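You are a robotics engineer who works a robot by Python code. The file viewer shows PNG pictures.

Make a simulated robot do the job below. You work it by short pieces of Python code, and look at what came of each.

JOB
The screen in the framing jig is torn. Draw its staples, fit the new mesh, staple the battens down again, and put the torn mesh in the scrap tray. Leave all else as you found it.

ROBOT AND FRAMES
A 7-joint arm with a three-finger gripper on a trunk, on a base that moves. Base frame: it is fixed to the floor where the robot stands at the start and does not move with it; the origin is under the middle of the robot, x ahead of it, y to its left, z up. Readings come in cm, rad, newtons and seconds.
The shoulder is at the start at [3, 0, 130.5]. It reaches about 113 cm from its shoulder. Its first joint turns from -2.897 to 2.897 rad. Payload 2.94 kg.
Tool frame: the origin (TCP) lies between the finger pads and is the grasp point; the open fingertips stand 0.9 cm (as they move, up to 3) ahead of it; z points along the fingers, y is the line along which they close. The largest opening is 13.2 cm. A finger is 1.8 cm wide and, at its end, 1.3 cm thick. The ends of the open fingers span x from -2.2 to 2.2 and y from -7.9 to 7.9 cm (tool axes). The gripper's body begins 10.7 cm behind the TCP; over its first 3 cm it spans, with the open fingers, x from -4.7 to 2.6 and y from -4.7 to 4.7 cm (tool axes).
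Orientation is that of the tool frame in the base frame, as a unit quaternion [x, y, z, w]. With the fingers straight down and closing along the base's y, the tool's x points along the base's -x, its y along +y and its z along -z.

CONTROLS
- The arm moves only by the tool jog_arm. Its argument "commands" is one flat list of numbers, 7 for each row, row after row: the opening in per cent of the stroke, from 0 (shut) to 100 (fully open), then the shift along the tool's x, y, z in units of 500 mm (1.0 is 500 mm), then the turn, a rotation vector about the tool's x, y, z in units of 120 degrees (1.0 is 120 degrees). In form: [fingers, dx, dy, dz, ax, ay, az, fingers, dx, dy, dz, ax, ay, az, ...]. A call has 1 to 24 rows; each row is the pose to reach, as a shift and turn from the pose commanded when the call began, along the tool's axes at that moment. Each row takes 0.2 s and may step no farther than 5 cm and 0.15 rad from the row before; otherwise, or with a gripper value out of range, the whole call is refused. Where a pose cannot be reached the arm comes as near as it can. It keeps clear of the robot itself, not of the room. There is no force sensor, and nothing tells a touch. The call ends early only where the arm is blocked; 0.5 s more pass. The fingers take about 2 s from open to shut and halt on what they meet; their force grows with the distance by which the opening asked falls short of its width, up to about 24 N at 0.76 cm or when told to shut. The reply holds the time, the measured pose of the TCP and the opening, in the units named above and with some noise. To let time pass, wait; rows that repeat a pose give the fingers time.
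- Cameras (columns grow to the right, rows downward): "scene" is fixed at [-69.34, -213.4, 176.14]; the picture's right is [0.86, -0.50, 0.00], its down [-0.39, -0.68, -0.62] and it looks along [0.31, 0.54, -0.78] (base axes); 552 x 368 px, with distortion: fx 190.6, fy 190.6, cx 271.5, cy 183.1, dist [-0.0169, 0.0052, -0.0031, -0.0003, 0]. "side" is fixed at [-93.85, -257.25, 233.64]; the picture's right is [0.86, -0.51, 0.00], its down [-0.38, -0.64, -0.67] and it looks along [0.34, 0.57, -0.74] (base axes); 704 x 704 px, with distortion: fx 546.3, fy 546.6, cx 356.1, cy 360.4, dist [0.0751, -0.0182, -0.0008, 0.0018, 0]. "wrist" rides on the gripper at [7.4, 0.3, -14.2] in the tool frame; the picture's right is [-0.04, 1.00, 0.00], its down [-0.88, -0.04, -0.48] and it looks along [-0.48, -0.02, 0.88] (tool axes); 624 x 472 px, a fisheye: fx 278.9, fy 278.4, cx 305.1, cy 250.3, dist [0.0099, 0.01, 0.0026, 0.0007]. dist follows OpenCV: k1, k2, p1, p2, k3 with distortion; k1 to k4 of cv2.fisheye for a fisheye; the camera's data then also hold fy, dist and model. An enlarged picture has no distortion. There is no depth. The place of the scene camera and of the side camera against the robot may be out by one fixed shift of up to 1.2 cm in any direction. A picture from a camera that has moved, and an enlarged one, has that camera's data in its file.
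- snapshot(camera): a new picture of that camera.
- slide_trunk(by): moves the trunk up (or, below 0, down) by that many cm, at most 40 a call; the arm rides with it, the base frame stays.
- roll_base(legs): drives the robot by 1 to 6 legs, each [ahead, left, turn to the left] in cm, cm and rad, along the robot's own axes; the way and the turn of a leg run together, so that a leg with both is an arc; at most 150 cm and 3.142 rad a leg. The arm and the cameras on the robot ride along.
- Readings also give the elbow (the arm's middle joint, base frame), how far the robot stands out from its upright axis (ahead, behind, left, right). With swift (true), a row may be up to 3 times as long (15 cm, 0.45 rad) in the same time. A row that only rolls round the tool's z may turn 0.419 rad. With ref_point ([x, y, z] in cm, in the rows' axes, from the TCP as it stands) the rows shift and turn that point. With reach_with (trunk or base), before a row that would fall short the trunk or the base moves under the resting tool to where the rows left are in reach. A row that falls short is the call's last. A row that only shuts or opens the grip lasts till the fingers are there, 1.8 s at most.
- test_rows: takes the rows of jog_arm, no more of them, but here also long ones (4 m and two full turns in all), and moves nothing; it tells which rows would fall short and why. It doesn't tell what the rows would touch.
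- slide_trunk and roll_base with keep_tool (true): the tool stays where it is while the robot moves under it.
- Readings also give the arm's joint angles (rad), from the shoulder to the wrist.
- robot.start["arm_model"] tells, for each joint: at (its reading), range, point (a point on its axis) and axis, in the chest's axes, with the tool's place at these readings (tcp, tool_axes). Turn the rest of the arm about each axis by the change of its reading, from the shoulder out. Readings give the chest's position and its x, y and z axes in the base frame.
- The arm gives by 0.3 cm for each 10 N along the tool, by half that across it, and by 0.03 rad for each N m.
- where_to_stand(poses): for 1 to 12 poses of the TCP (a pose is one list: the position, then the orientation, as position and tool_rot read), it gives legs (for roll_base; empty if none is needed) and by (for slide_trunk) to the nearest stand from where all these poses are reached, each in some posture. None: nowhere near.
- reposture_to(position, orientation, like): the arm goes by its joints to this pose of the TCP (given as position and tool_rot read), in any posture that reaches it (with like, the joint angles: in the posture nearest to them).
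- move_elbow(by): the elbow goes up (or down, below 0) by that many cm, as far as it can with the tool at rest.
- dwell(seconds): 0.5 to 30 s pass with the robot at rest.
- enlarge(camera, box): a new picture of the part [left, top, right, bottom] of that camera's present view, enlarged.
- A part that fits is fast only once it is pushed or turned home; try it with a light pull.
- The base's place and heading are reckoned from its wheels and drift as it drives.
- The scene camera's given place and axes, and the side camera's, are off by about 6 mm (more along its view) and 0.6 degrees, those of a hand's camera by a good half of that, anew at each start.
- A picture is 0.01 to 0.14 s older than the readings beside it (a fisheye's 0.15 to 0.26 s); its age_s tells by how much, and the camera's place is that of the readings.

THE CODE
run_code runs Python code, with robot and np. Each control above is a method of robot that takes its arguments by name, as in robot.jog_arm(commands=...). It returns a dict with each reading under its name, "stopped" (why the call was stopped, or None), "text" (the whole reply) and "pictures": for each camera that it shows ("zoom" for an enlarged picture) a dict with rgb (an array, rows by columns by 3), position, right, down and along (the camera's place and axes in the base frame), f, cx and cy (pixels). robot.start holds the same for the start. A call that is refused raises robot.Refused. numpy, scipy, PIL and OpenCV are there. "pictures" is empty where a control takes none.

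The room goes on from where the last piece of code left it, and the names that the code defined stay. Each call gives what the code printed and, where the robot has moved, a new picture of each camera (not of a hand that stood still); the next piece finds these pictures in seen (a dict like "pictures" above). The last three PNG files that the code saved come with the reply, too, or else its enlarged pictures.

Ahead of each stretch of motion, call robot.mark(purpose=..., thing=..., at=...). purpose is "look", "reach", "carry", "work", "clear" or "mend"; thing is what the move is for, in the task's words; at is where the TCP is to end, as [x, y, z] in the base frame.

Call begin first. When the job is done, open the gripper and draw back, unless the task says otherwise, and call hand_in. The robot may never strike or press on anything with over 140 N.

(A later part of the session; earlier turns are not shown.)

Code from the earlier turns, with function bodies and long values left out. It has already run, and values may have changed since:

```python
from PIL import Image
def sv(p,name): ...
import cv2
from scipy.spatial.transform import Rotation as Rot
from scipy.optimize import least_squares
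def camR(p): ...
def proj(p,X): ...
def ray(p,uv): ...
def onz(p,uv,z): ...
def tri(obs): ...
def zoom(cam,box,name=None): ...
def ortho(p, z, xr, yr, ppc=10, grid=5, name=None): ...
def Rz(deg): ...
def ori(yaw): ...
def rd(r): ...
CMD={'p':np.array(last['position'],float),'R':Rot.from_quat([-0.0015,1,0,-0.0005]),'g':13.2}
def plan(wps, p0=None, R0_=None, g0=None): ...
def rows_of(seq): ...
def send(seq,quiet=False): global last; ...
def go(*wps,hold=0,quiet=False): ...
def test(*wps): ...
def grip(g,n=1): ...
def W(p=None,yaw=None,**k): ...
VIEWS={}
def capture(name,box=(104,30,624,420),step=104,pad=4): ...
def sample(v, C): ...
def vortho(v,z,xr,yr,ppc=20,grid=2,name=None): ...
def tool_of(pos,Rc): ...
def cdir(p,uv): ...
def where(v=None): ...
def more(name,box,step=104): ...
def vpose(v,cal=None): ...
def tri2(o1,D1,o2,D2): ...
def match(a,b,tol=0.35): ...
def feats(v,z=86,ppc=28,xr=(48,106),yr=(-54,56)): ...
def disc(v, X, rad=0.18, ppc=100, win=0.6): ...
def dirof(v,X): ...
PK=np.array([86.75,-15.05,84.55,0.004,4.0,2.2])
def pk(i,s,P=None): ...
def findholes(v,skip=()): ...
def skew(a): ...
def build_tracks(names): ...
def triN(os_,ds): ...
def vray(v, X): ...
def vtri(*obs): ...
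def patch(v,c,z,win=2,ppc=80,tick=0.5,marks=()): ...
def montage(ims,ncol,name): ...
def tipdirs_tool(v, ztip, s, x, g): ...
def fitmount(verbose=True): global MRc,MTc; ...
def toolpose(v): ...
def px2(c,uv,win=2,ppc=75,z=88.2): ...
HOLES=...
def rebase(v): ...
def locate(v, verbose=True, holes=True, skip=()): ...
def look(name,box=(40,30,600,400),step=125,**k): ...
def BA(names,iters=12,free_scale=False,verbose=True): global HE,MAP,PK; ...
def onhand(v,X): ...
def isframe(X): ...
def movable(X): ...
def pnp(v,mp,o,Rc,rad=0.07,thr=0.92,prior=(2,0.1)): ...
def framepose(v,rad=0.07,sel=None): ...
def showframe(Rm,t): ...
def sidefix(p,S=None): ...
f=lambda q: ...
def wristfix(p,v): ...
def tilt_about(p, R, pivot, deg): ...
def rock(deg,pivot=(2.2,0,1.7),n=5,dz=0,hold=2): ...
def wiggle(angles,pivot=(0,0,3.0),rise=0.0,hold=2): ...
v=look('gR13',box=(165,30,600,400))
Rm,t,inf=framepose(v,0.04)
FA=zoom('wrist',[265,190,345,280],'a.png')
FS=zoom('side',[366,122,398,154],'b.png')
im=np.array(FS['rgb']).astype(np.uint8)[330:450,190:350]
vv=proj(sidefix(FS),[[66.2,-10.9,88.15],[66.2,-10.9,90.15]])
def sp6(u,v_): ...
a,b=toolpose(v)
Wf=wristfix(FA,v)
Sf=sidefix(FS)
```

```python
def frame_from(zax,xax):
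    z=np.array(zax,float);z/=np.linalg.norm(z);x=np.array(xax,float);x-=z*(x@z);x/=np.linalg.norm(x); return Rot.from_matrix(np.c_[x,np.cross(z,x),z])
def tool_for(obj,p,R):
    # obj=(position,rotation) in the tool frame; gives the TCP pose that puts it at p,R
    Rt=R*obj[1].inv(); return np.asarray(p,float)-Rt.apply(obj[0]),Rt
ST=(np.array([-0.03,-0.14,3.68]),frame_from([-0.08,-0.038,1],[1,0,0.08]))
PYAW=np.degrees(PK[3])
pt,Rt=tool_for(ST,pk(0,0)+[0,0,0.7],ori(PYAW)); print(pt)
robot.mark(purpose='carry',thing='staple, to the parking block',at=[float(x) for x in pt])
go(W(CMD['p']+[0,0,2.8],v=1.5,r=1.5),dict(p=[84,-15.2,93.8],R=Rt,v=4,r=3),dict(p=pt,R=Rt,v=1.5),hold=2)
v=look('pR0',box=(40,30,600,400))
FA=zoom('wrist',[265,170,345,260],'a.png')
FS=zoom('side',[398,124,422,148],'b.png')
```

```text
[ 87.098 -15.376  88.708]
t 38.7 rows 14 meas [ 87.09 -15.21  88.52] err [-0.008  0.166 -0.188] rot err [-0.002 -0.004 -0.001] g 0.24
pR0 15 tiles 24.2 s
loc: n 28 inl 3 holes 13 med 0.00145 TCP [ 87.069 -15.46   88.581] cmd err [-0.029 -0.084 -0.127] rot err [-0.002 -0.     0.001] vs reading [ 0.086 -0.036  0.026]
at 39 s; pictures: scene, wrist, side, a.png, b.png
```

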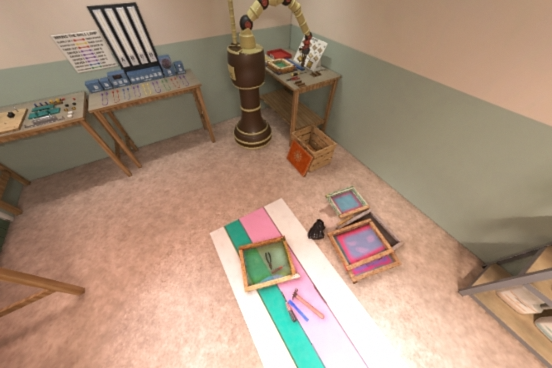

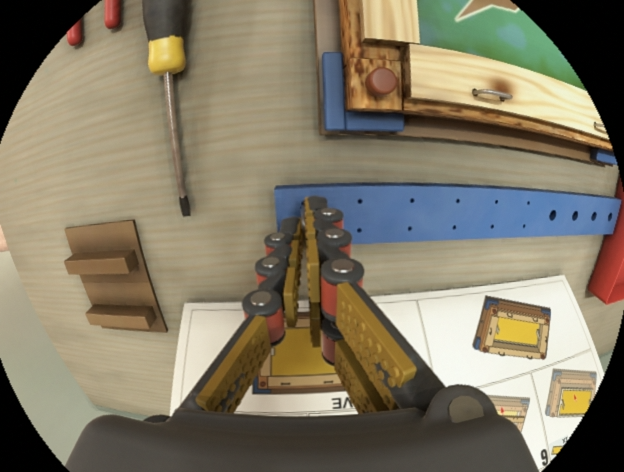

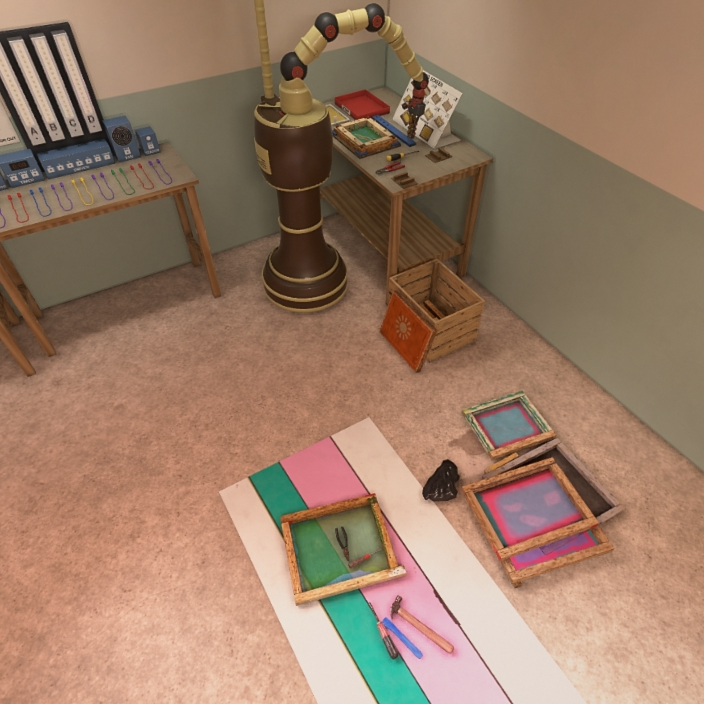

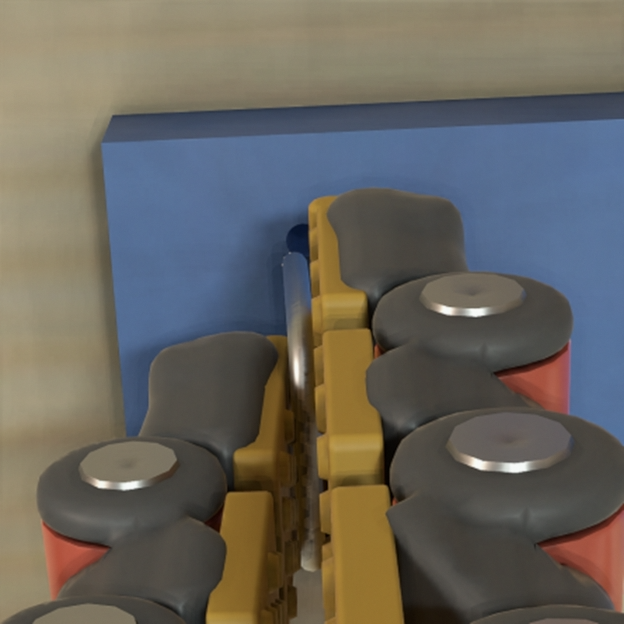

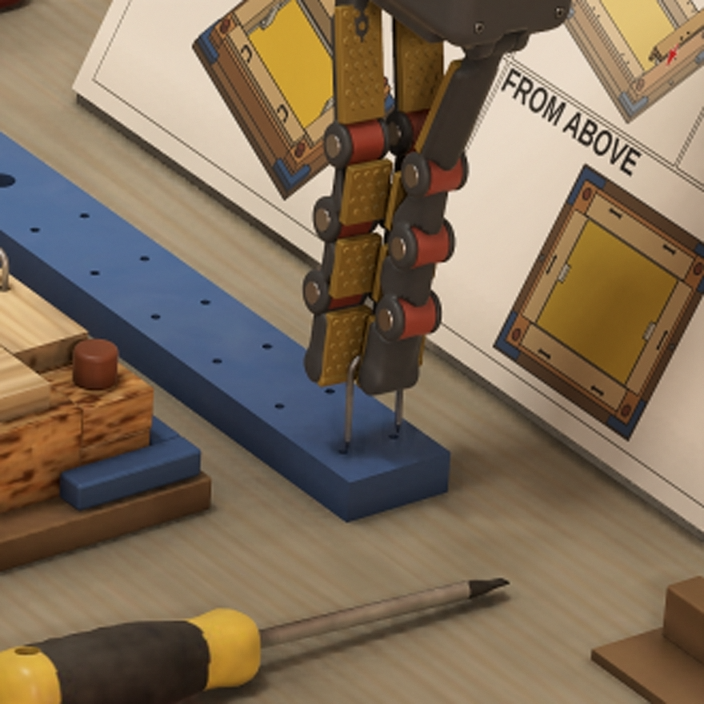

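```python
def crop(p,c,half,k):
    # upscaled crop as a picture of its own
    l=int(round(c[0]-half));t=int(round(c[1]-half)); im=np.asarray(p['rgb']).astype(np.uint8); im=cv2.copyMakeBorder(im,400,400,400,400,cv2.BORDER_CONSTANT)[t+400:t+400+2*half,l+400:l+400+2*half]
    q=dict(p); q['rgb']=cv2.resize(im,None,fx=k,fy=k,interpolation=cv2.INTER_CUBIC); q['f']=p['f']*k; q['cx']=(p['cx']-l+0.5)*k-0.5; q['cy']=(p['cy']-t+0.5)*k-0.5; return q
def darkspot(p,uv,w=9):
    g=np.asarray(p['rgb']).astype(float).sum(2); u,v_=int(round(uv[0])),int(round(uv[1]))
    if min(u,v_)<w+1 or u>g.shape[1]-w-2 or v_>g.shape[0]-w-2: return None
    s=g[v_-w:v_+w+1,u-w:u+w+1]; bg=np.median(s); d=np.clip(bg-s-0.25*(bg-s.min()),0,None)
    if bg-s.min()<80: return None
    yy,xx=np.mgrid[-w:w+1,-w:w+1]; return np.array([u+(d*xx).sum()/d.sum(),v_+(d*yy).sum()/d.sum()])
Sf=sidefix(FS); SOBS2=[]
for i in range(1,6):
    for s in (-1,1):
        uv=proj(Sf,pk(i,s))[0]; d=darkspot(FS,uv); print(i,s,uv,None if d is None else d-uv)
        if d is not None and (i,s)!=(1,1): SOBS2.append((FS,tuple(d),pk(i,s)))
def shifted(p,duv):
    q=dict(p); q['cx']=p['cx']+duv[0]; q['cy']=p['cy']+duv[1]; return q
Sf=shifted(Sf,np.mean([np.array(uv)-proj(Sf,X)[0] for _,uv,X in SOBS2[:5]],0))
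Wf=wristfix(FA,v)
def staple_pts(pos,R,L=2.9):
    pts=[(1.1,0,-z) for z in np.arange(0,L-0.4,0.3)]+[(0.7+0.4*np.cos(a),0,-(L-0.4)-0.4*np.sin(a)) for a in (0,0.5,1.0,1.57)]+[(0.35,0,-L)]
    pts=np.array(pts+[(0,0,-L)]+[(-x,y,z) for x,y,z in pts[::-1]]); return pos+R.apply(pts)
def overlay(p,Xs,col=(255,0,255),im=None):
    im=np.ascontiguousarray(np.asarray(p['rgb']).astype(np.uint8)).copy() if im is None else im
    for u,v_ in proj(p,Xs):
        if abs(u)<5000 and abs(v_)<5000: cv2.circle(im,(int(round(u)),int(round(v_))),2,col,-1)
    return im
a,b=toolpose(v); SP=staple_pts(a+b.apply(ST[0]),b*ST[1])
SC=crop(Sf,proj(Sf,a+b.apply([0,0,2.6]))[0],70,6); WC=crop(Wf,(300,300),90,4)
montage([overlay(SC,[pk(0,-1),pk(0,1)],(0,255,0),overlay(SC,SP)),overlay(WC,[pk(0,-1)],(0,255,0),overlay(WC,SP))],2,'a.png')
```

```text
1 -1 [280.868 406.696] [-1.998 -0.876]
1 1 [330.821 391.122] [-1.077 -1.265]
2 -1 [218.136 361.668] [-1.514 -0.929]
2 1 [267.881 346.311] [-1.414 -0.303]
3 -1 [156.295 317.279] [-1.211 -0.835]
3 1 [205.833 302.135] [-1.034 -0.21 ]
4 -1 [ 95.326 273.516] [-0.993 -0.882]
4 1 [144.657 258.58 ] [-0.589 -0.342]
5 -1 [ 35.21  230.366] [-0.817 -0.854]
5 1 [ 84.336 215.634] [-0.387 -0.298]
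at 39 s; pictures: a.png
```

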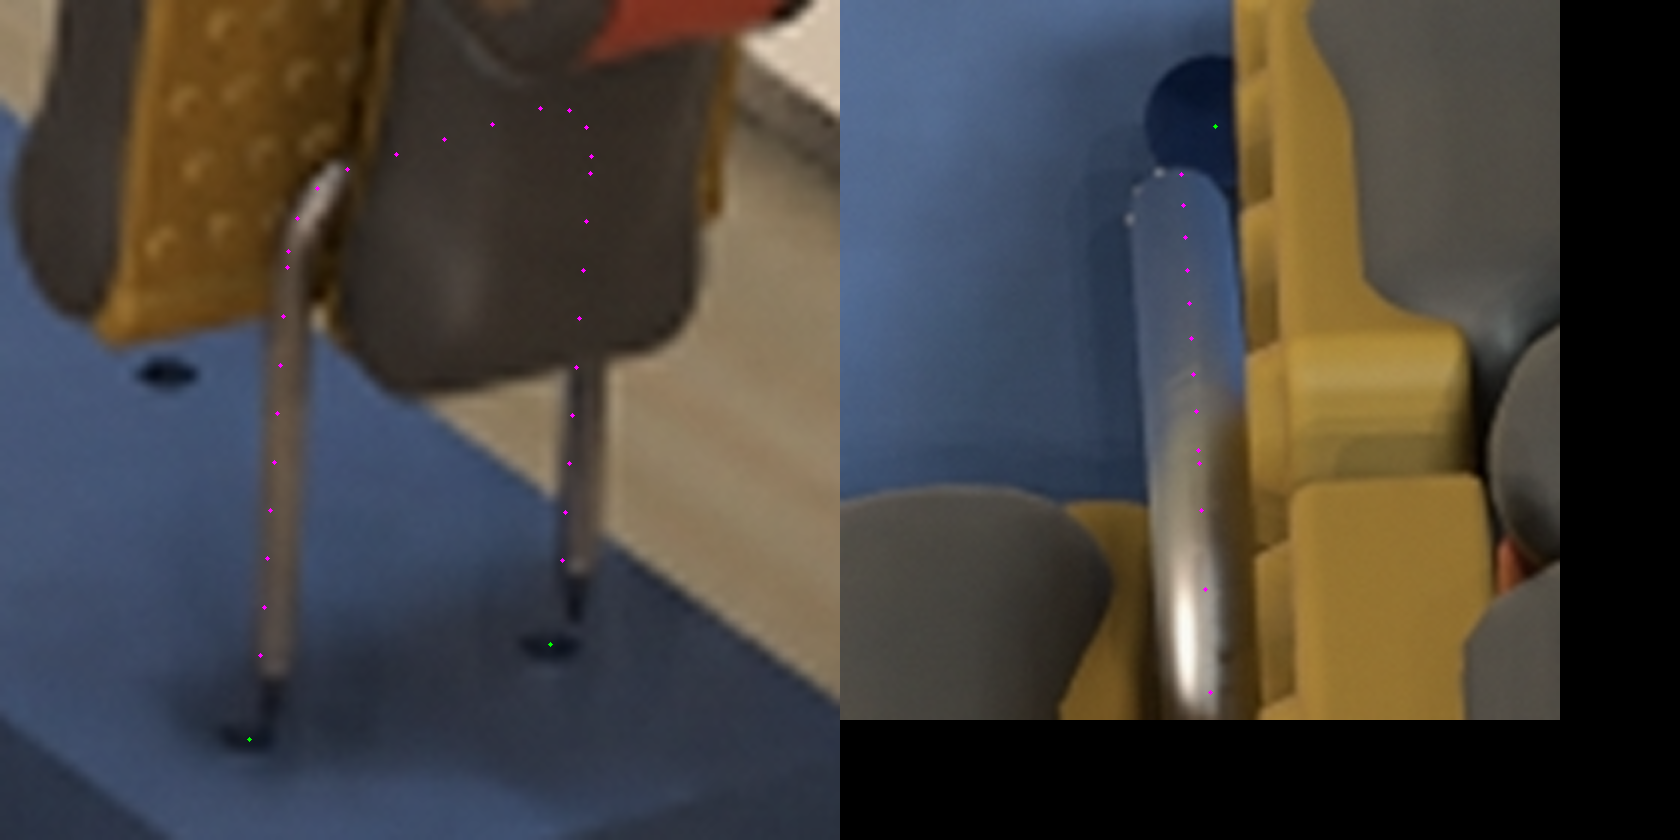

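```python
X,e=tri([(WC,(341,220)),(SC,(274,673))]); print(X,e,'hole',pk(0,-1),'in tool',b.inv().apply(X-a))
def ony(p,uv,y):
    o,d=ray(p,uv); return o+d*(y-o[1])/d[1]
for uv in [(274,673),(291,290),(580,572),(588,370),(573,625)]: print(uv,ony(SC,uv,X[1]))
for uv in [(341,220),(349,330),(357,450),(366,600),(371,700)]:
    o,d=ray(WC,uv); print(uv,o+d*(X[0]-o[0])/d[0], o+d*(87.8-o[2])/d[2])
print(pk(0,1), onz(WC,(371,120),PK[2]))
```

```text
[ 85.845 -15.473  84.76 ] [0.021, 0.021] hole [ 85.734 -15.384  84.334] in tool [ 0.917 -0.141  3.904]
(274, 673) [ 85.82  -15.473  84.762]
(291, 290) [ 85.749 -15.473  87.155]
(580, 572) [ 88.043 -15.473  84.8  ]
(588, 370) [ 87.992 -15.473  86.07 ]
(573, 625) [ 88.02  -15.473  84.475]
(341, 220) [ 85.845 -15.483  84.83 ] [ 85.051 -15.49   87.8  ]
(349, 330) [ 85.845 -15.477  85.846] [ 85.292 -15.483  87.8  ]
(357, 450) [ 85.845 -15.473  86.846] [ 85.559 -15.476  87.8  ]
(366, 600) [ 85.845 -15.47   87.961] [ 85.897 -15.47   87.8  ]
(371, 700) [ 85.845 -15.471  88.633] [ 86.125 -15.468  87.8  ]
[ 87.934 -15.372  84.334] [ 85.717 -15.394  84.334]
at 39 s; pictures: none, as the robot has not moved
```

```python
ST=(np.array([-0.176,-0.141,3.784]),frame_from([-0.108,-0.038,1],[1,0,0.108]))
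def corrected(v,p,R):
    # command that should bring the true TCP to p,R given the error seen in view v
    a,b=toolpose(v); pc,Rc_=v['cmd']; return p+(pc-a),(Rc_*b.inv())*R
p1,R1=corrected(v,*tool_for(ST,pk(0,0)+[0,0,0.45],ori(PYAW))); print(p1-CMD['p'])
robot.mark(purpose='carry',thing='staple, into the parking block',at=[float(x) for x in p1-[0,0,1.2]])
go(dict(p=p1,R=R1,v=0.15),W(p1-[0,0,1.2],v=0.3),hold=2)
v=look('pR1',box=(165,30,600,400))
FA=zoom('wrist',[265,170,345,260],'a.png')
FS=zoom('side',[398,124,422,148],'b.png')
```

```text
[-0.003  0.081 -0.013]
t 40.9 rows 8 meas [ 87.18 -15.09  87.28] err [ 0.085  0.205 -0.215] rot err [0.002 0.    0.001] g 0.24
pR1 12 tiles 23.7 s
loc: n 16 inl 6 holes 13 med 0.00066 TCP [ 87.072 -15.305  87.394] cmd err [-0.022 -0.01  -0.1  ] rot err [0.001 0.001 0.001] vs reading [-0.064 -0.096  0.083]
at 41 s; pictures: scene, wrist, side, a.png, b.png
```

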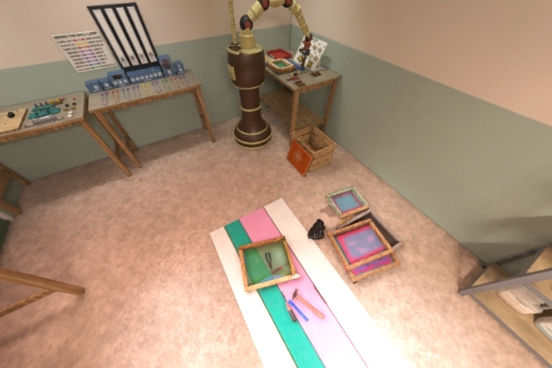

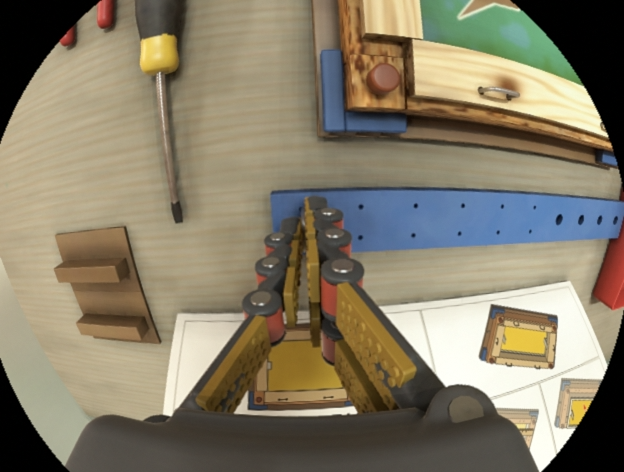

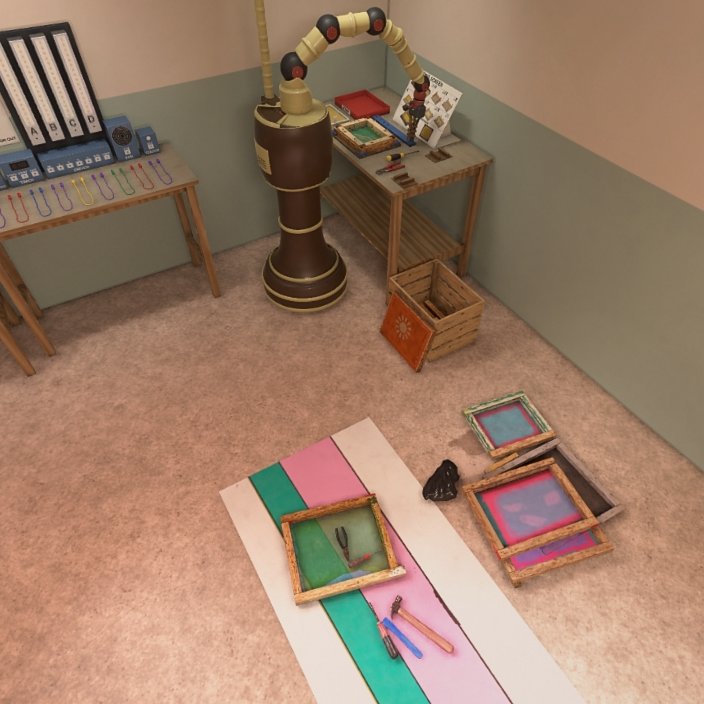

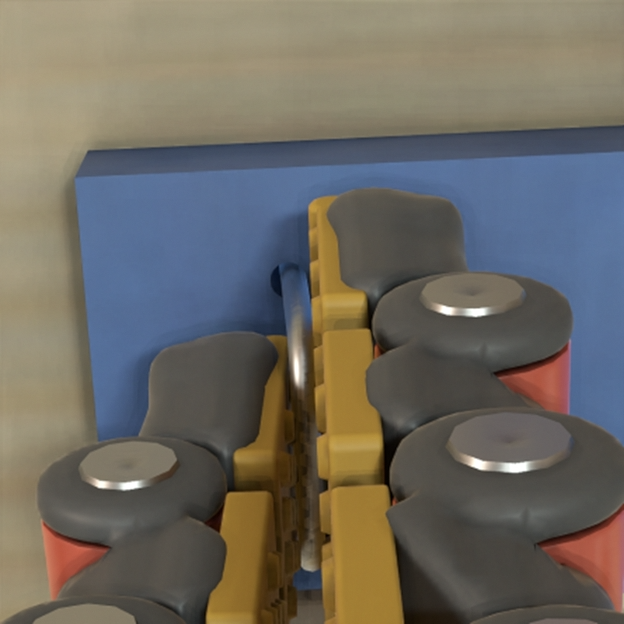

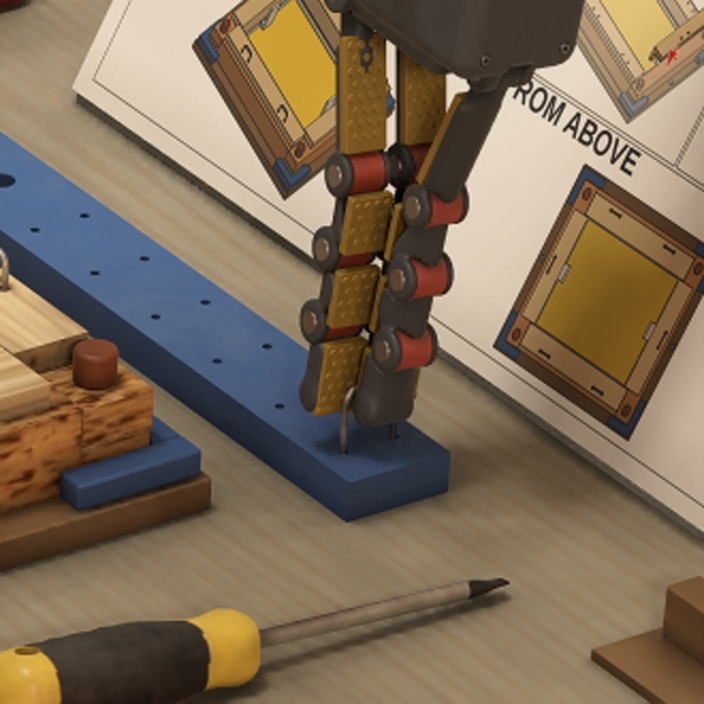

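```python
FRM=(Rm.copy(),t.copy())
Rf=Rot.from_rotvec([0,0,0.0028]); tf=np.array([0.09,0.07,0]); cf=np.array([67.2,2.4,88.15])
def onframe(X): return Rf.apply(np.asarray(X,float)-cf)+cf+tf
SC0={k:np.r_[((h[0]+h[1])/2)[:2],88.15] for k,h in HOLES.items()}
# re-measure the staple places in the refined map
montage([patch(VIEWS[n],SC0[k],88.15,win=2,ppc=75,marks=[SC0[k]+(np.array([s*1.1,s*0.006,0]) if k in 'RL' else np.array([s*0.006,-s*1.1,0])) for s in (-1,1)]) for n,k in (('h1','R'),('h1','L'),('h1','NR'),('h1','NL'),('h1','FR'),('h2','FL'))],3,'c.png')
def grasp_pose(c,yaw,z=90.3,off=0.35):
    R=ori(yaw); p=np.r_[c[:2],z]-R.apply([off,0,0]); return p,R
robot.mark(purpose='clear',thing='staple in the parking block',at=[87,-15.3,92])
grip(1.5,1)
pg,Rg=grasp_pose(onframe(SC0['L']),0.5)
go(W(CMD['p']+[0,0,2.5],v=1.5))
robot.mark(purpose='reach',thing='staple of the left batten',at=[float(x) for x in pg])
go(W(CMD['p']+[-1,1,4.0],v=3,r=3),dict(p=pg+[0,0,3.6],R=Rg,v=4.5,r=2.5),dict(p=pg+[0,0,0.1],R=Rg,v=1.2),hold=2)
v=look('gL0',box=(20,30,600,400),skip=(0,))
FA=zoom('wrist',[265,190,345,280],'a.png')
FS=zoom('side',[398,124,422,148],'b.png')
```

```text
t 41.7 rows 1 meas [ 87.01 -14.96  87.42] err [-0.085  0.335 -0.075] rot err [0.002 0.002 0.001] g 1.5
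t 42.9 rows 4 meas [ 87.2  -14.95  89.75] err [ 0.105  0.345 -0.245] rot err [0.002 0.002 0.001] g 1.5
t 46.6 rows 15 meas [67.5  16.25 90.28] err [ 0.058  0.381 -0.12 ] rot err [ 0.002  0.002 -0.005] g 1.5
gL0 15 tiles 28.3 s
loc: n 21 inl 7 holes 10 med 0.00068 TCP [67.466 16.029 90.359] cmd err [ 0.024  0.16  -0.041] rot err [ 0.002  0.001 -0.001] vs reading [0.136 0.003 0.134]
at 47 s; pictures: scene, wrist, side, c.png, a.png, b.png
```

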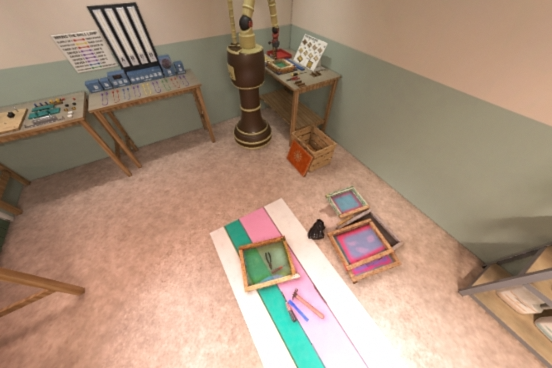

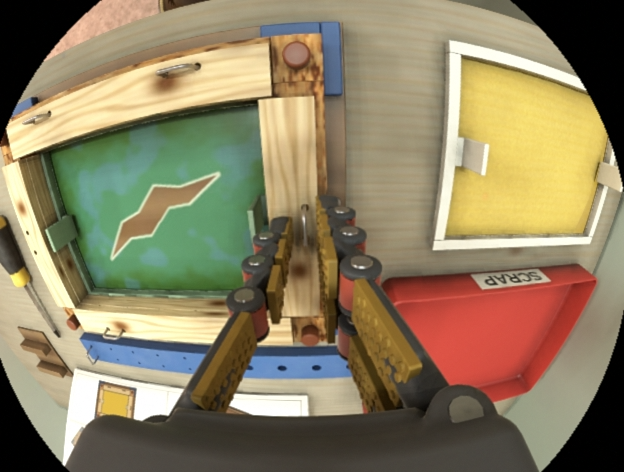

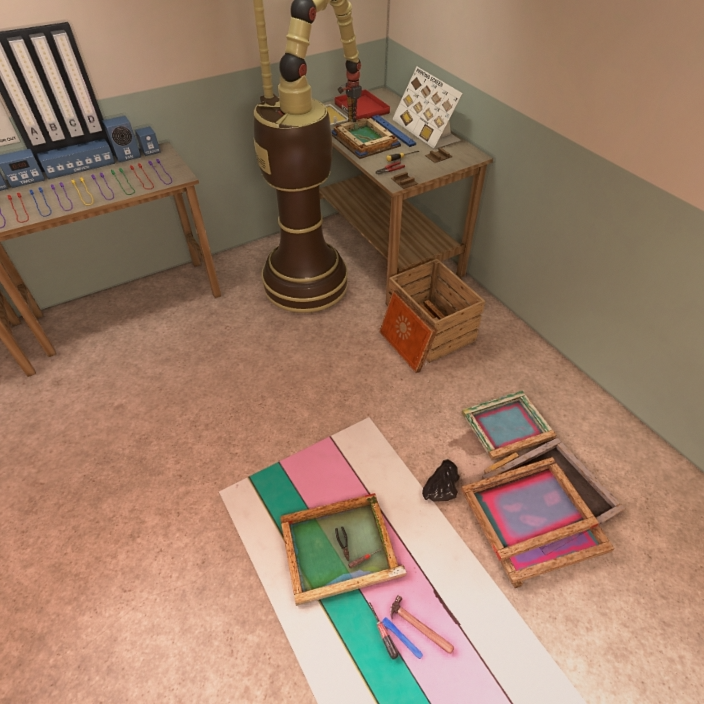

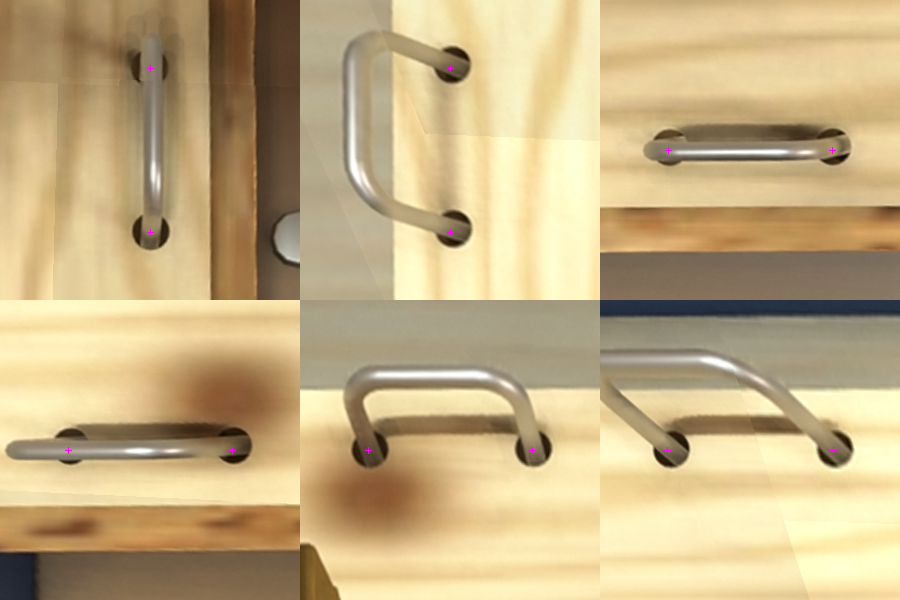

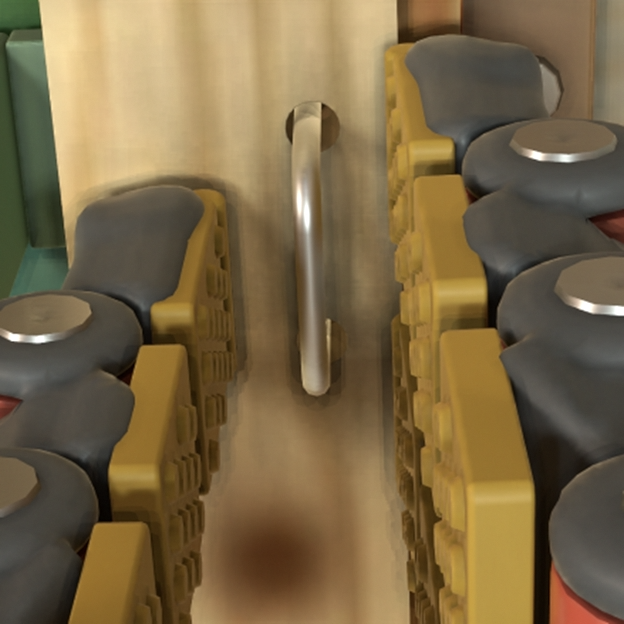

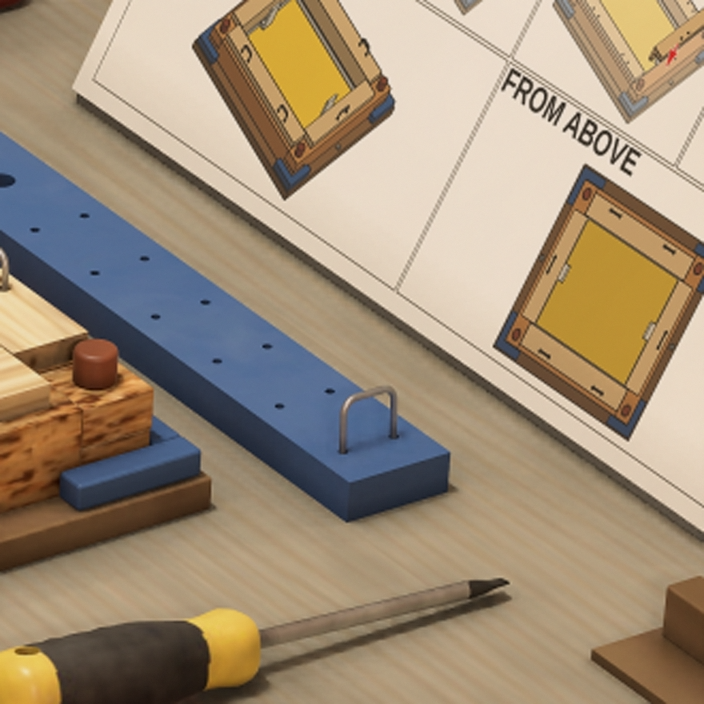

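```python
def walk(angles,rises,pivot=(0.35,0,3.0),hold=2):
    p0,R0c=CMD['p'].copy(),CMD['R']; seq=[]
    for a,h in zip(angles,rises):
        p,R=tilt_about(p0,R0c,np.array(pivot),a); seq.append((p+[0,0,h],R,CMD['g']))
    return send(seq+[seq[-1]]*hold)
def sidecrop(X,name,half=16):
    uv=proj(sidefix(robot.start['pictures']['side']),X)[0]; return zoom('side',[uv[0]-half,uv[1]-half,uv[0]+half,uv[1]+half],name)
robot.mark(purpose='work',thing='staple of the left batten, rock it out',at=[float(x) for x in CMD['p']+[0,0,0.85]])
grip(0,1)
walk([0,-3,-5,-5,0,5,5,0,-5,-5,0,5,5,0],[0.25,0.45,0.5,0.55,0.6,0.65,0.7,0.75,0.8,0.85,0.85,0.85,0.85,0.85])
v=look('gL1',box=(20,30,600,400),skip=(0,))
FA=zoom('wrist',[265,190,345,280],'a.png')
FS=zoom('side',[328,100,408,170],'b.png')
FS=sidecrop([66,15.9,88],'c.png')
```

```text
t 47.6 rows 1 meas [67.52 16.19 90.29] err [ 0.078  0.321 -0.11 ] rot err [ 0.002  0.004 -0.005] g 0.22
t 51.1 rows 16 meas [67.3  16.11 91.03] err [-0.142  0.241 -0.22 ] rot err [ 0.004  0.    -0.005] g 0.22
gL1 15 tiles 26.3 s
loc: n 20 inl 6 holes 9 med 0.00084 TCP [67.505 15.922 91.033] cmd err [ 0.063  0.052 -0.217] rot err [ 0.003  0.    -0.003] vs reading [ 0.248 -0.074 -0.035]
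at 51 s; pictures: scene, wrist, side, a.png, b.png, c.png
```

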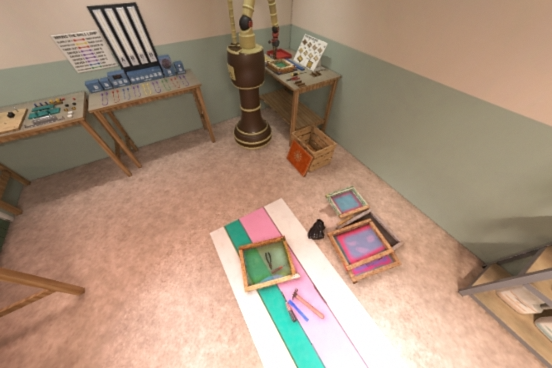

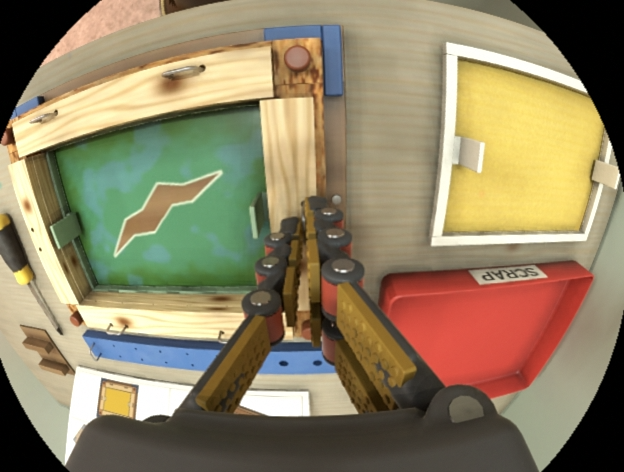

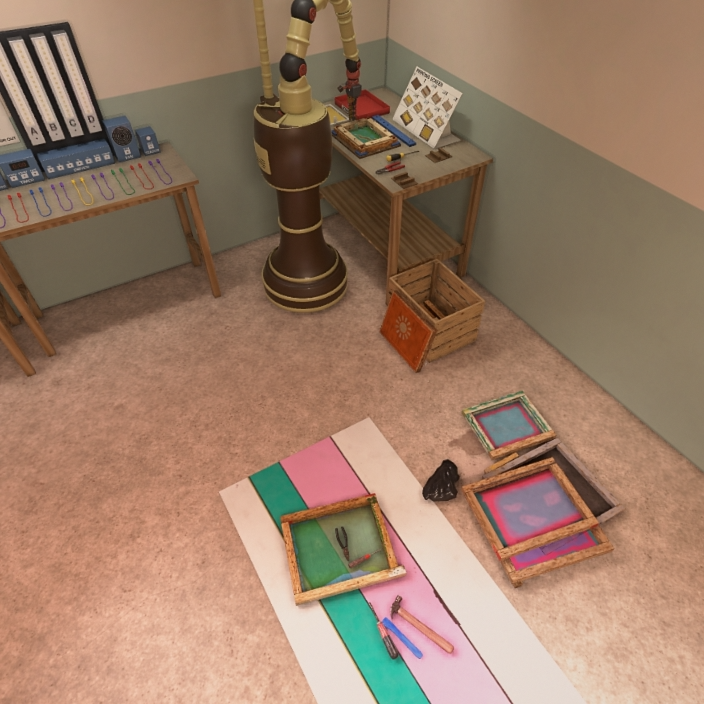

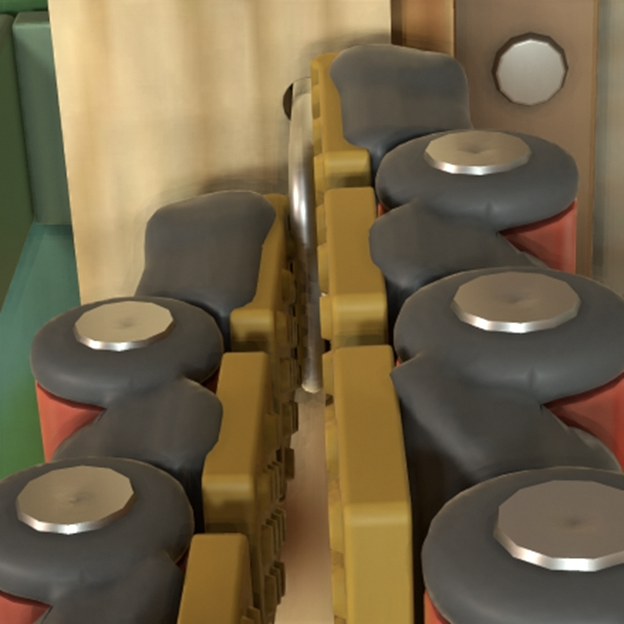

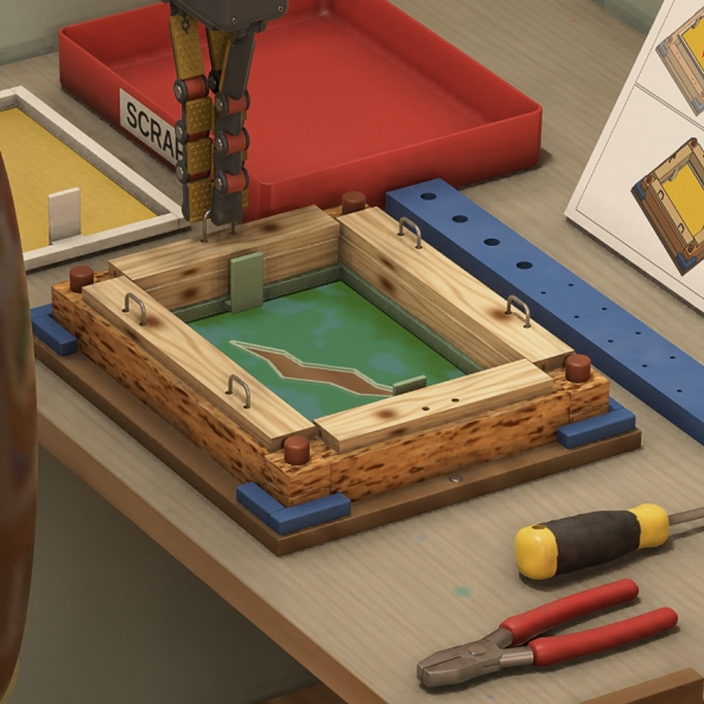

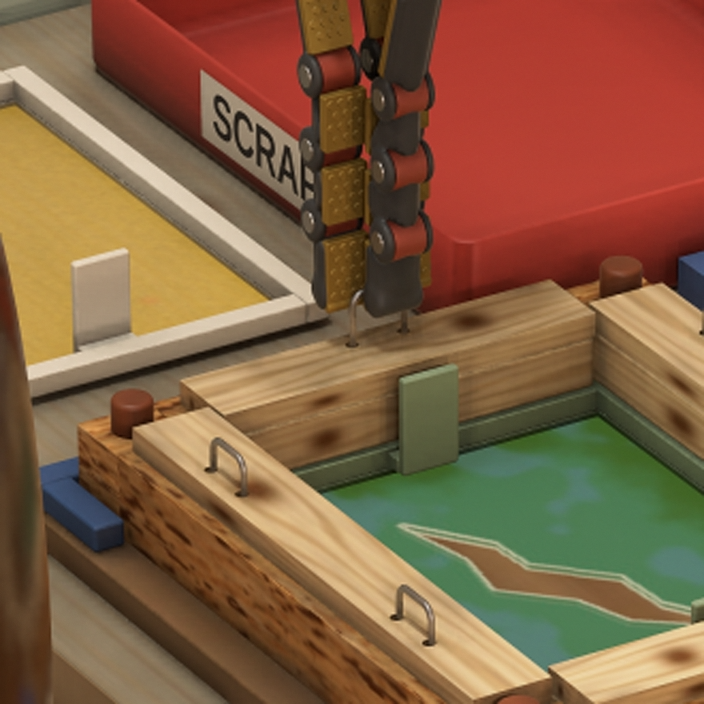

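```python
robot.mark(purpose='work',thing='staple of the left batten, draw it',at=[float(x) for x in CMD['p']+[0,0,0.8]])
walk([-4,-4,0,4,4,0,0],[0.15,0.25,0.35,0.45,0.55,0.7,0.8])
FS=sidecrop([66,15.9,88],'c.png')
FA=zoom('wrist',[265,190,345,280],'a.png')
```

```text
t 53.1 rows 9 meas [67.28 16.2  91.77] err [-0.162  0.331 -0.28 ] rot err [ 0.    -0.002  0.003] g 0.22
at 53 s; pictures: scene, wrist, side, c.png, a.png
```

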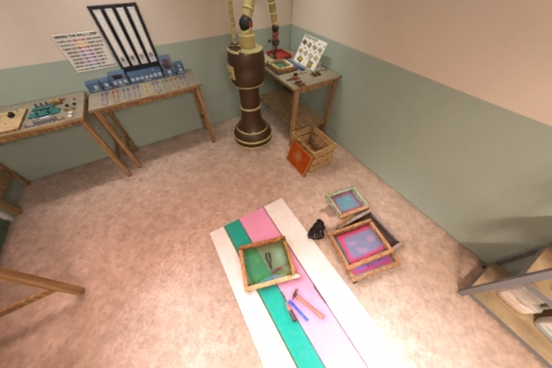

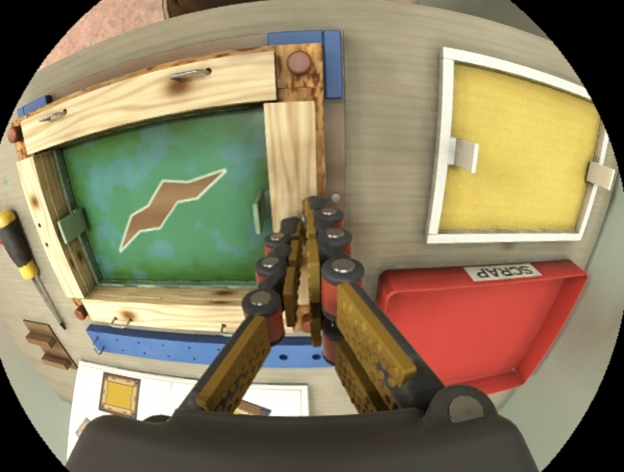

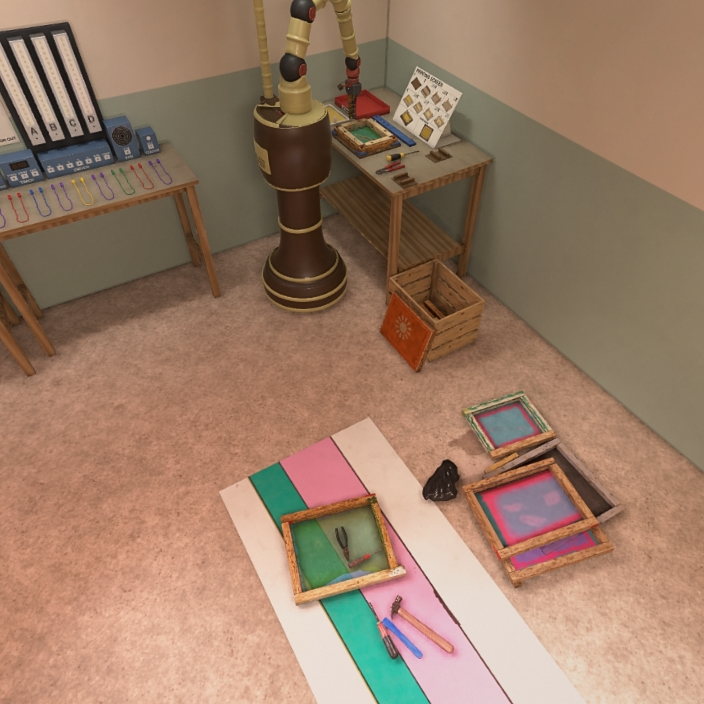

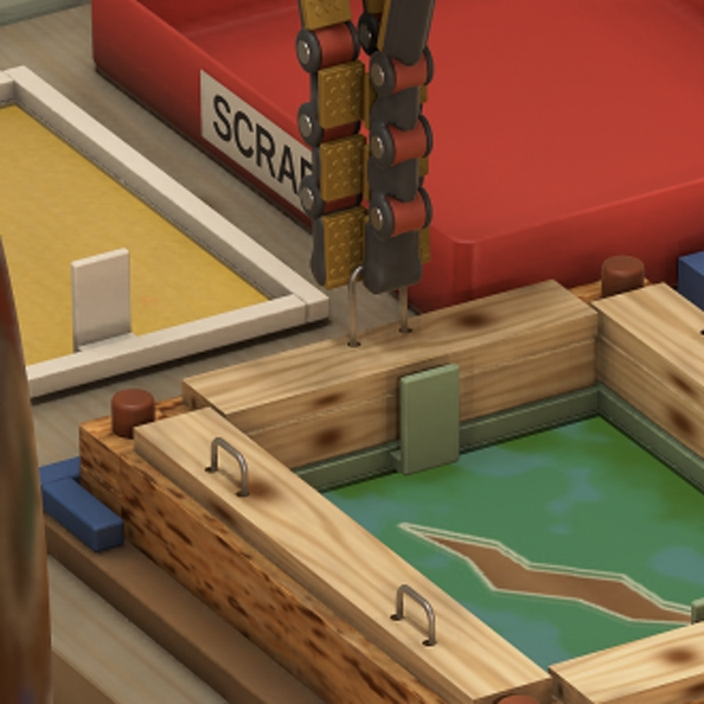

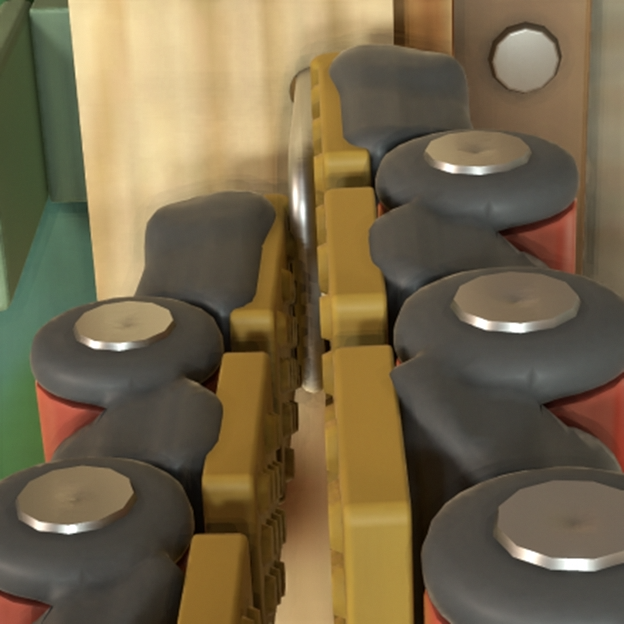

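```python
STD=(np.array([0.37,-0.01,4.0]),Rot.identity())
def staple_pts(pos,R,L=3.0):
    pts=[(1.1,0,0.35)]+[(1.1,0,-z) for z in np.arange(0,L-0.5,0.4)]+[(0.6+0.5*np.cos(a),0,-(L-0.5)-0.5*np.sin(a)) for a in (0,0.5,1.0,1.57)]+[(0.3,0,-L)]
    pts=np.array(pts+[(0,0,-L)]+[(-x,y,z) for x,y,z in pts[::-1]]); return pos+R.apply(pts)
def sidelocal(FS,free):
    Sf=sidefix(FS); ds=[]
    for i in free:
        for s in (-1,1):
            uv=proj(Sf,pk(i,s))[0]; d=darkspot(FS,uv,7)
            if d is not None and np.linalg.norm(d-uv)<4: ds.append(d-uv)
    print('side shift',np.median(ds,0),len(ds)); return shifted(Sf,np.median(ds,0))
def show_hover(v,holes,Sf,name='a.png'):
    global SC,WC
    a,b=toolpose(v); SP=staple_pts(a+b.apply(ST[0]),b*ST[1]); FA=zoom('wrist',[275,180,335,260]); Wf=wristfix(FA,v)
    SC=crop(Sf,proj(Sf,a+b.apply([0.3,0,2.8]))[0],60,6); WC=crop(Wf,proj(Wf,SP[4])[0],120,3)
    montage([overlay(SC,holes,(0,255,0),overlay(SC,SP)),overlay(WC,holes,(0,255,0),overlay(WC,SP))],2,name)
    print('pred side',proj(SC,SP[[1,6,-2,-5]]).round(0).tolist(),'wrist',(proj(WC,SP[[1,7]])+[720,0]).round(0).tolist())
def to_park(i,via=None):
    global v
    pt,Rt=tool_for(ST,pk(i,0)+[0,0,0.85],ori(PYAW)); pt=pt+PBIAS
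    robot.mark(purpose='carry',thing='staple, to the parking block',at=[float(x) for x in pt])
    p0=CMD['p']; go(W([p0[0],p0[1],95.0],v=1.6,r=1.8),dict(p=[pt[0]-1.0,pt[1],95.0],R=Rt,v=4.2,r=3),dict(p=pt,R=Rt,v=1.6),hold=2)
    v=look('p%d'%i,box=(40,30,600,400),skip=range(i+1))
    FS=sidecrop(pk(i,0)+[0,0,1],None,12)
    show_hover(v,[pk(i,-1),pk(i,1)],sidelocal(FS,range(i+1,6)) if i<5 else shifted(sidefix(FS),(-0.8,-0.6)))
PBIAS=np.array([0.02,0.02,0.1])
ST=STD; to_park(1)
```

```text
t 56.5 rows 17 meas [ 87.1  -11.13  89.23] err [-0.103  0.217 -0.054] rot err [ 0.002 -0.002  0.001] g 0.28
p1 15 tiles 26.4 s
loc: n 43 inl 14 holes 12 med 0.00106 TCP [ 87.257 -11.405  89.231] cmd err [ 0.055 -0.058 -0.054] rot err [ 0.002 -0.    -0.001] vs reading [-0.051 -0.017  0.05 ]
side shift [-0.977 -0.567] 8
pred side [[189.0, 608.0], [210.0, 287.0], [489.0, 515.0], [503.0, 323.0]] wrist [[1087.0, 227.0], [1075.0, 512.0]]
at 57 s; pictures: scene, wrist, side, a.png
```

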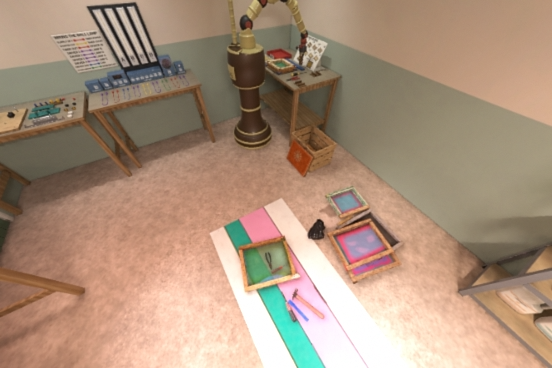

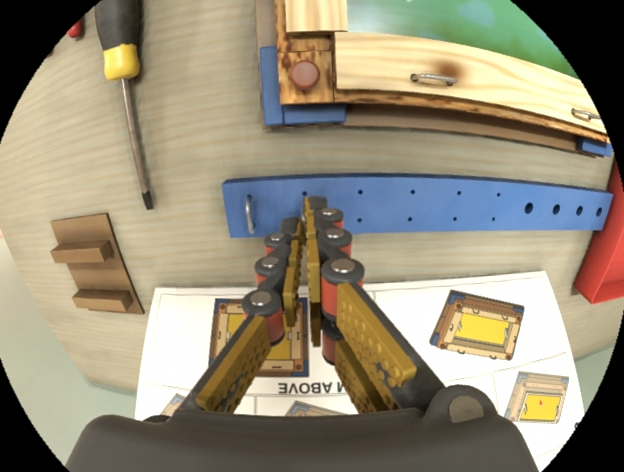

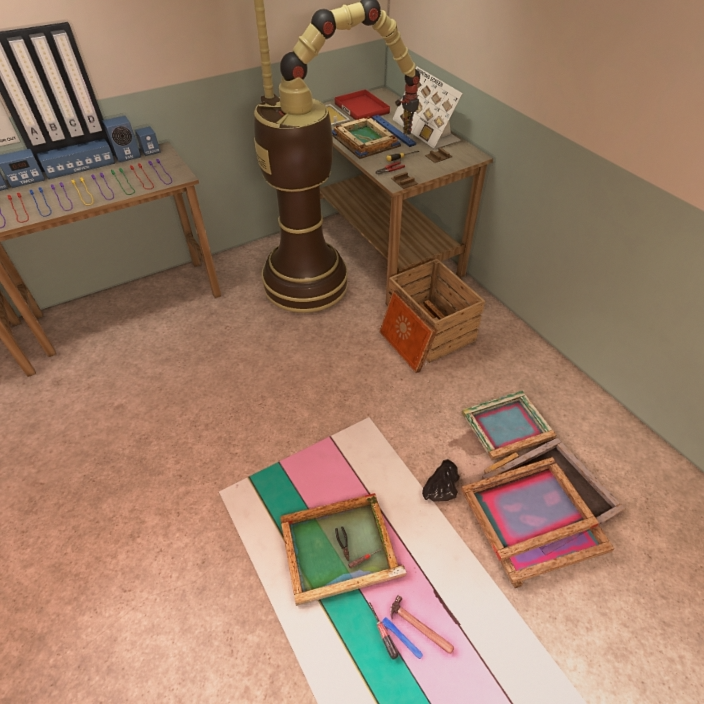

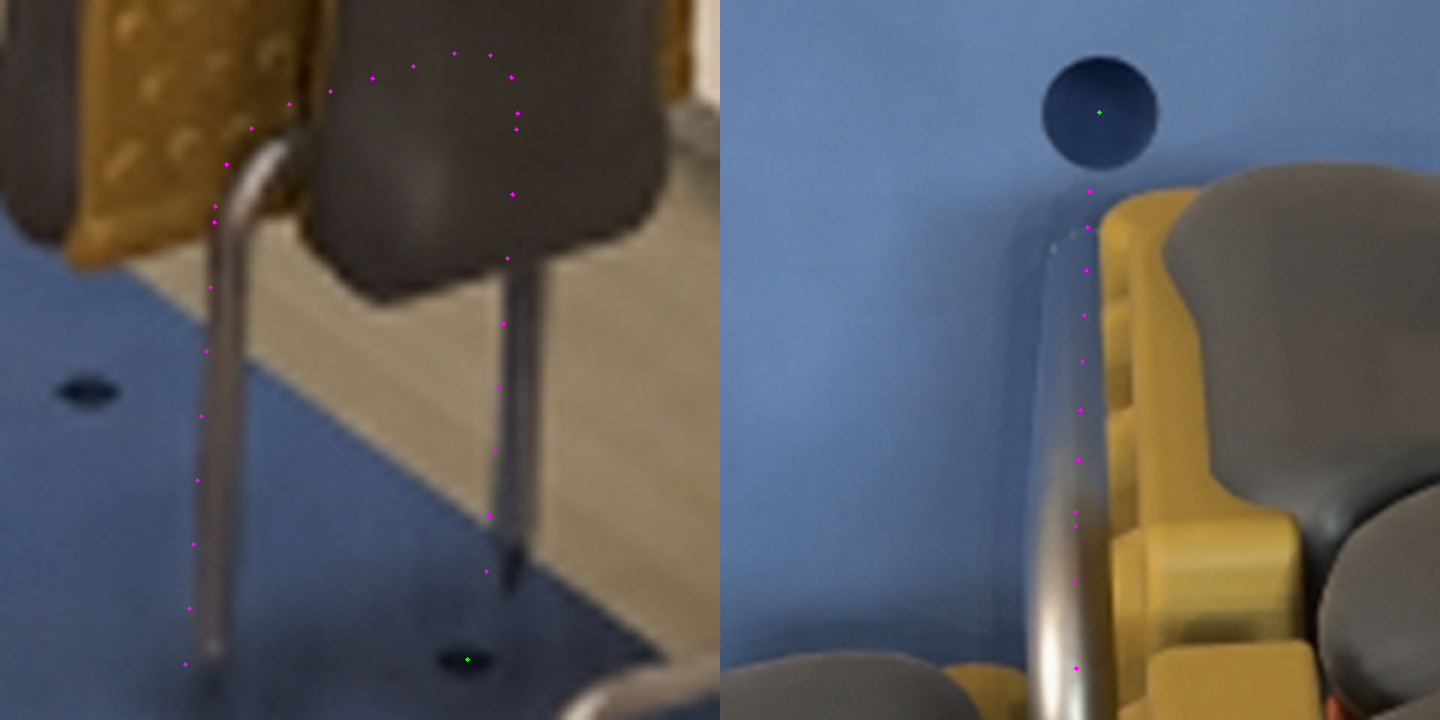

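```python
def fit_staple(v,sn,snu,sf,sfu,wend,wup):
    global ST
    a,b=toolpose(v); wend=np.array(wend,float)-[720,0]; wup=np.array(wup,float)-[720,0]
    def lat(p,A,B,uv):
        P=proj(p,[A,B]); d=P[1]-P[0]; d/=np.linalg.norm(d); e=np.array(uv)-P[0]; return d[0]*e[1]-d[1]*e[0]
    def f(q):
        R=b*Rot.from_rotvec(q[3:]); c=a+b.apply(q[:3]); P=lambda x,z: c+R.apply([x,0,z]); r=[]
        if sn is not None: r+=list((proj(SC,P(1.1,0))[0]-sn)/[3,8])+[lat(SC,P(1.1,0),P(1.1,-2),snu)/3]
        if sf is not None: r+=list((proj(SC,P(-1.1,0))[0]-sf)/[3,8])+[lat(SC,P(-1.1,0),P(-1.1,-2),sfu)/3]
        r+=list((proj(WC,P(1.1,0))[0]-wend)/[3,10])+[lat(WC,P(1.1,0),P(1.1,-2.5),wup)/3]
        r+=[q[5]/0.004,q[3]/0.05,q[4]/0.1,(q[2]-ST[0][2])/0.5,(q[0]-ST[0][0])/0.5]
        return np.array(r)
    s=least_squares(f,np.r_[ST[0],ST[1].as_rotvec()]); q=s.x; ST=(q[:3].copy(),Rot.from_rotvec(q[3:]))
    print('in hand',q[:3],np.degrees(q[3:]),'res',s.fun.round(1)); print('world',a+b.apply(q[:3]))
def park(i):
    p1,R1=corrected(v,*tool_for(ST,pk(i,0)+[0,0,0.55],ori(PYAW))); print('corr',p1-CMD['p'])
    robot.mark(purpose='carry',thing='staple, into the parking block',at=[float(x) for x in p1-[0,0,1.35]])
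    go(dict(p=p1,R=R1,v=0.25),W(p1-[0,0,1.35],v=0.35),hold=1)
    FS=sidecrop(pk(i,0)+[0,0,1],'b.png',12); FA=zoom('wrist',[265,170,345,260],'a.png')
fit_staple(v,(213,652),(227,290),(514,548),(524,300),(1086,268),(1071,500))
park(1)
```

```text
in hand [ 0.178 -0.026  4.27 ] [-0.142 -2.012 -0.017] res [ 0.3 -0.2 -0.   0.2 -0.4 -0.2  0.1 -1.1  0.  -0.1 -0.  -0.4  0.5 -0.4]
world [ 87.08  -11.424  84.96 ]
corr [-0.117  0.065 -0.085]
t 58.0 rows 7 meas [ 87.   -11.04  87.72] err [-0.085  0.242 -0.13 ] rot err [ 0.001 -0.001 -0.002] g 0.28
at 58 s; pictures: scene, wrist, side, b.png, a.png
```

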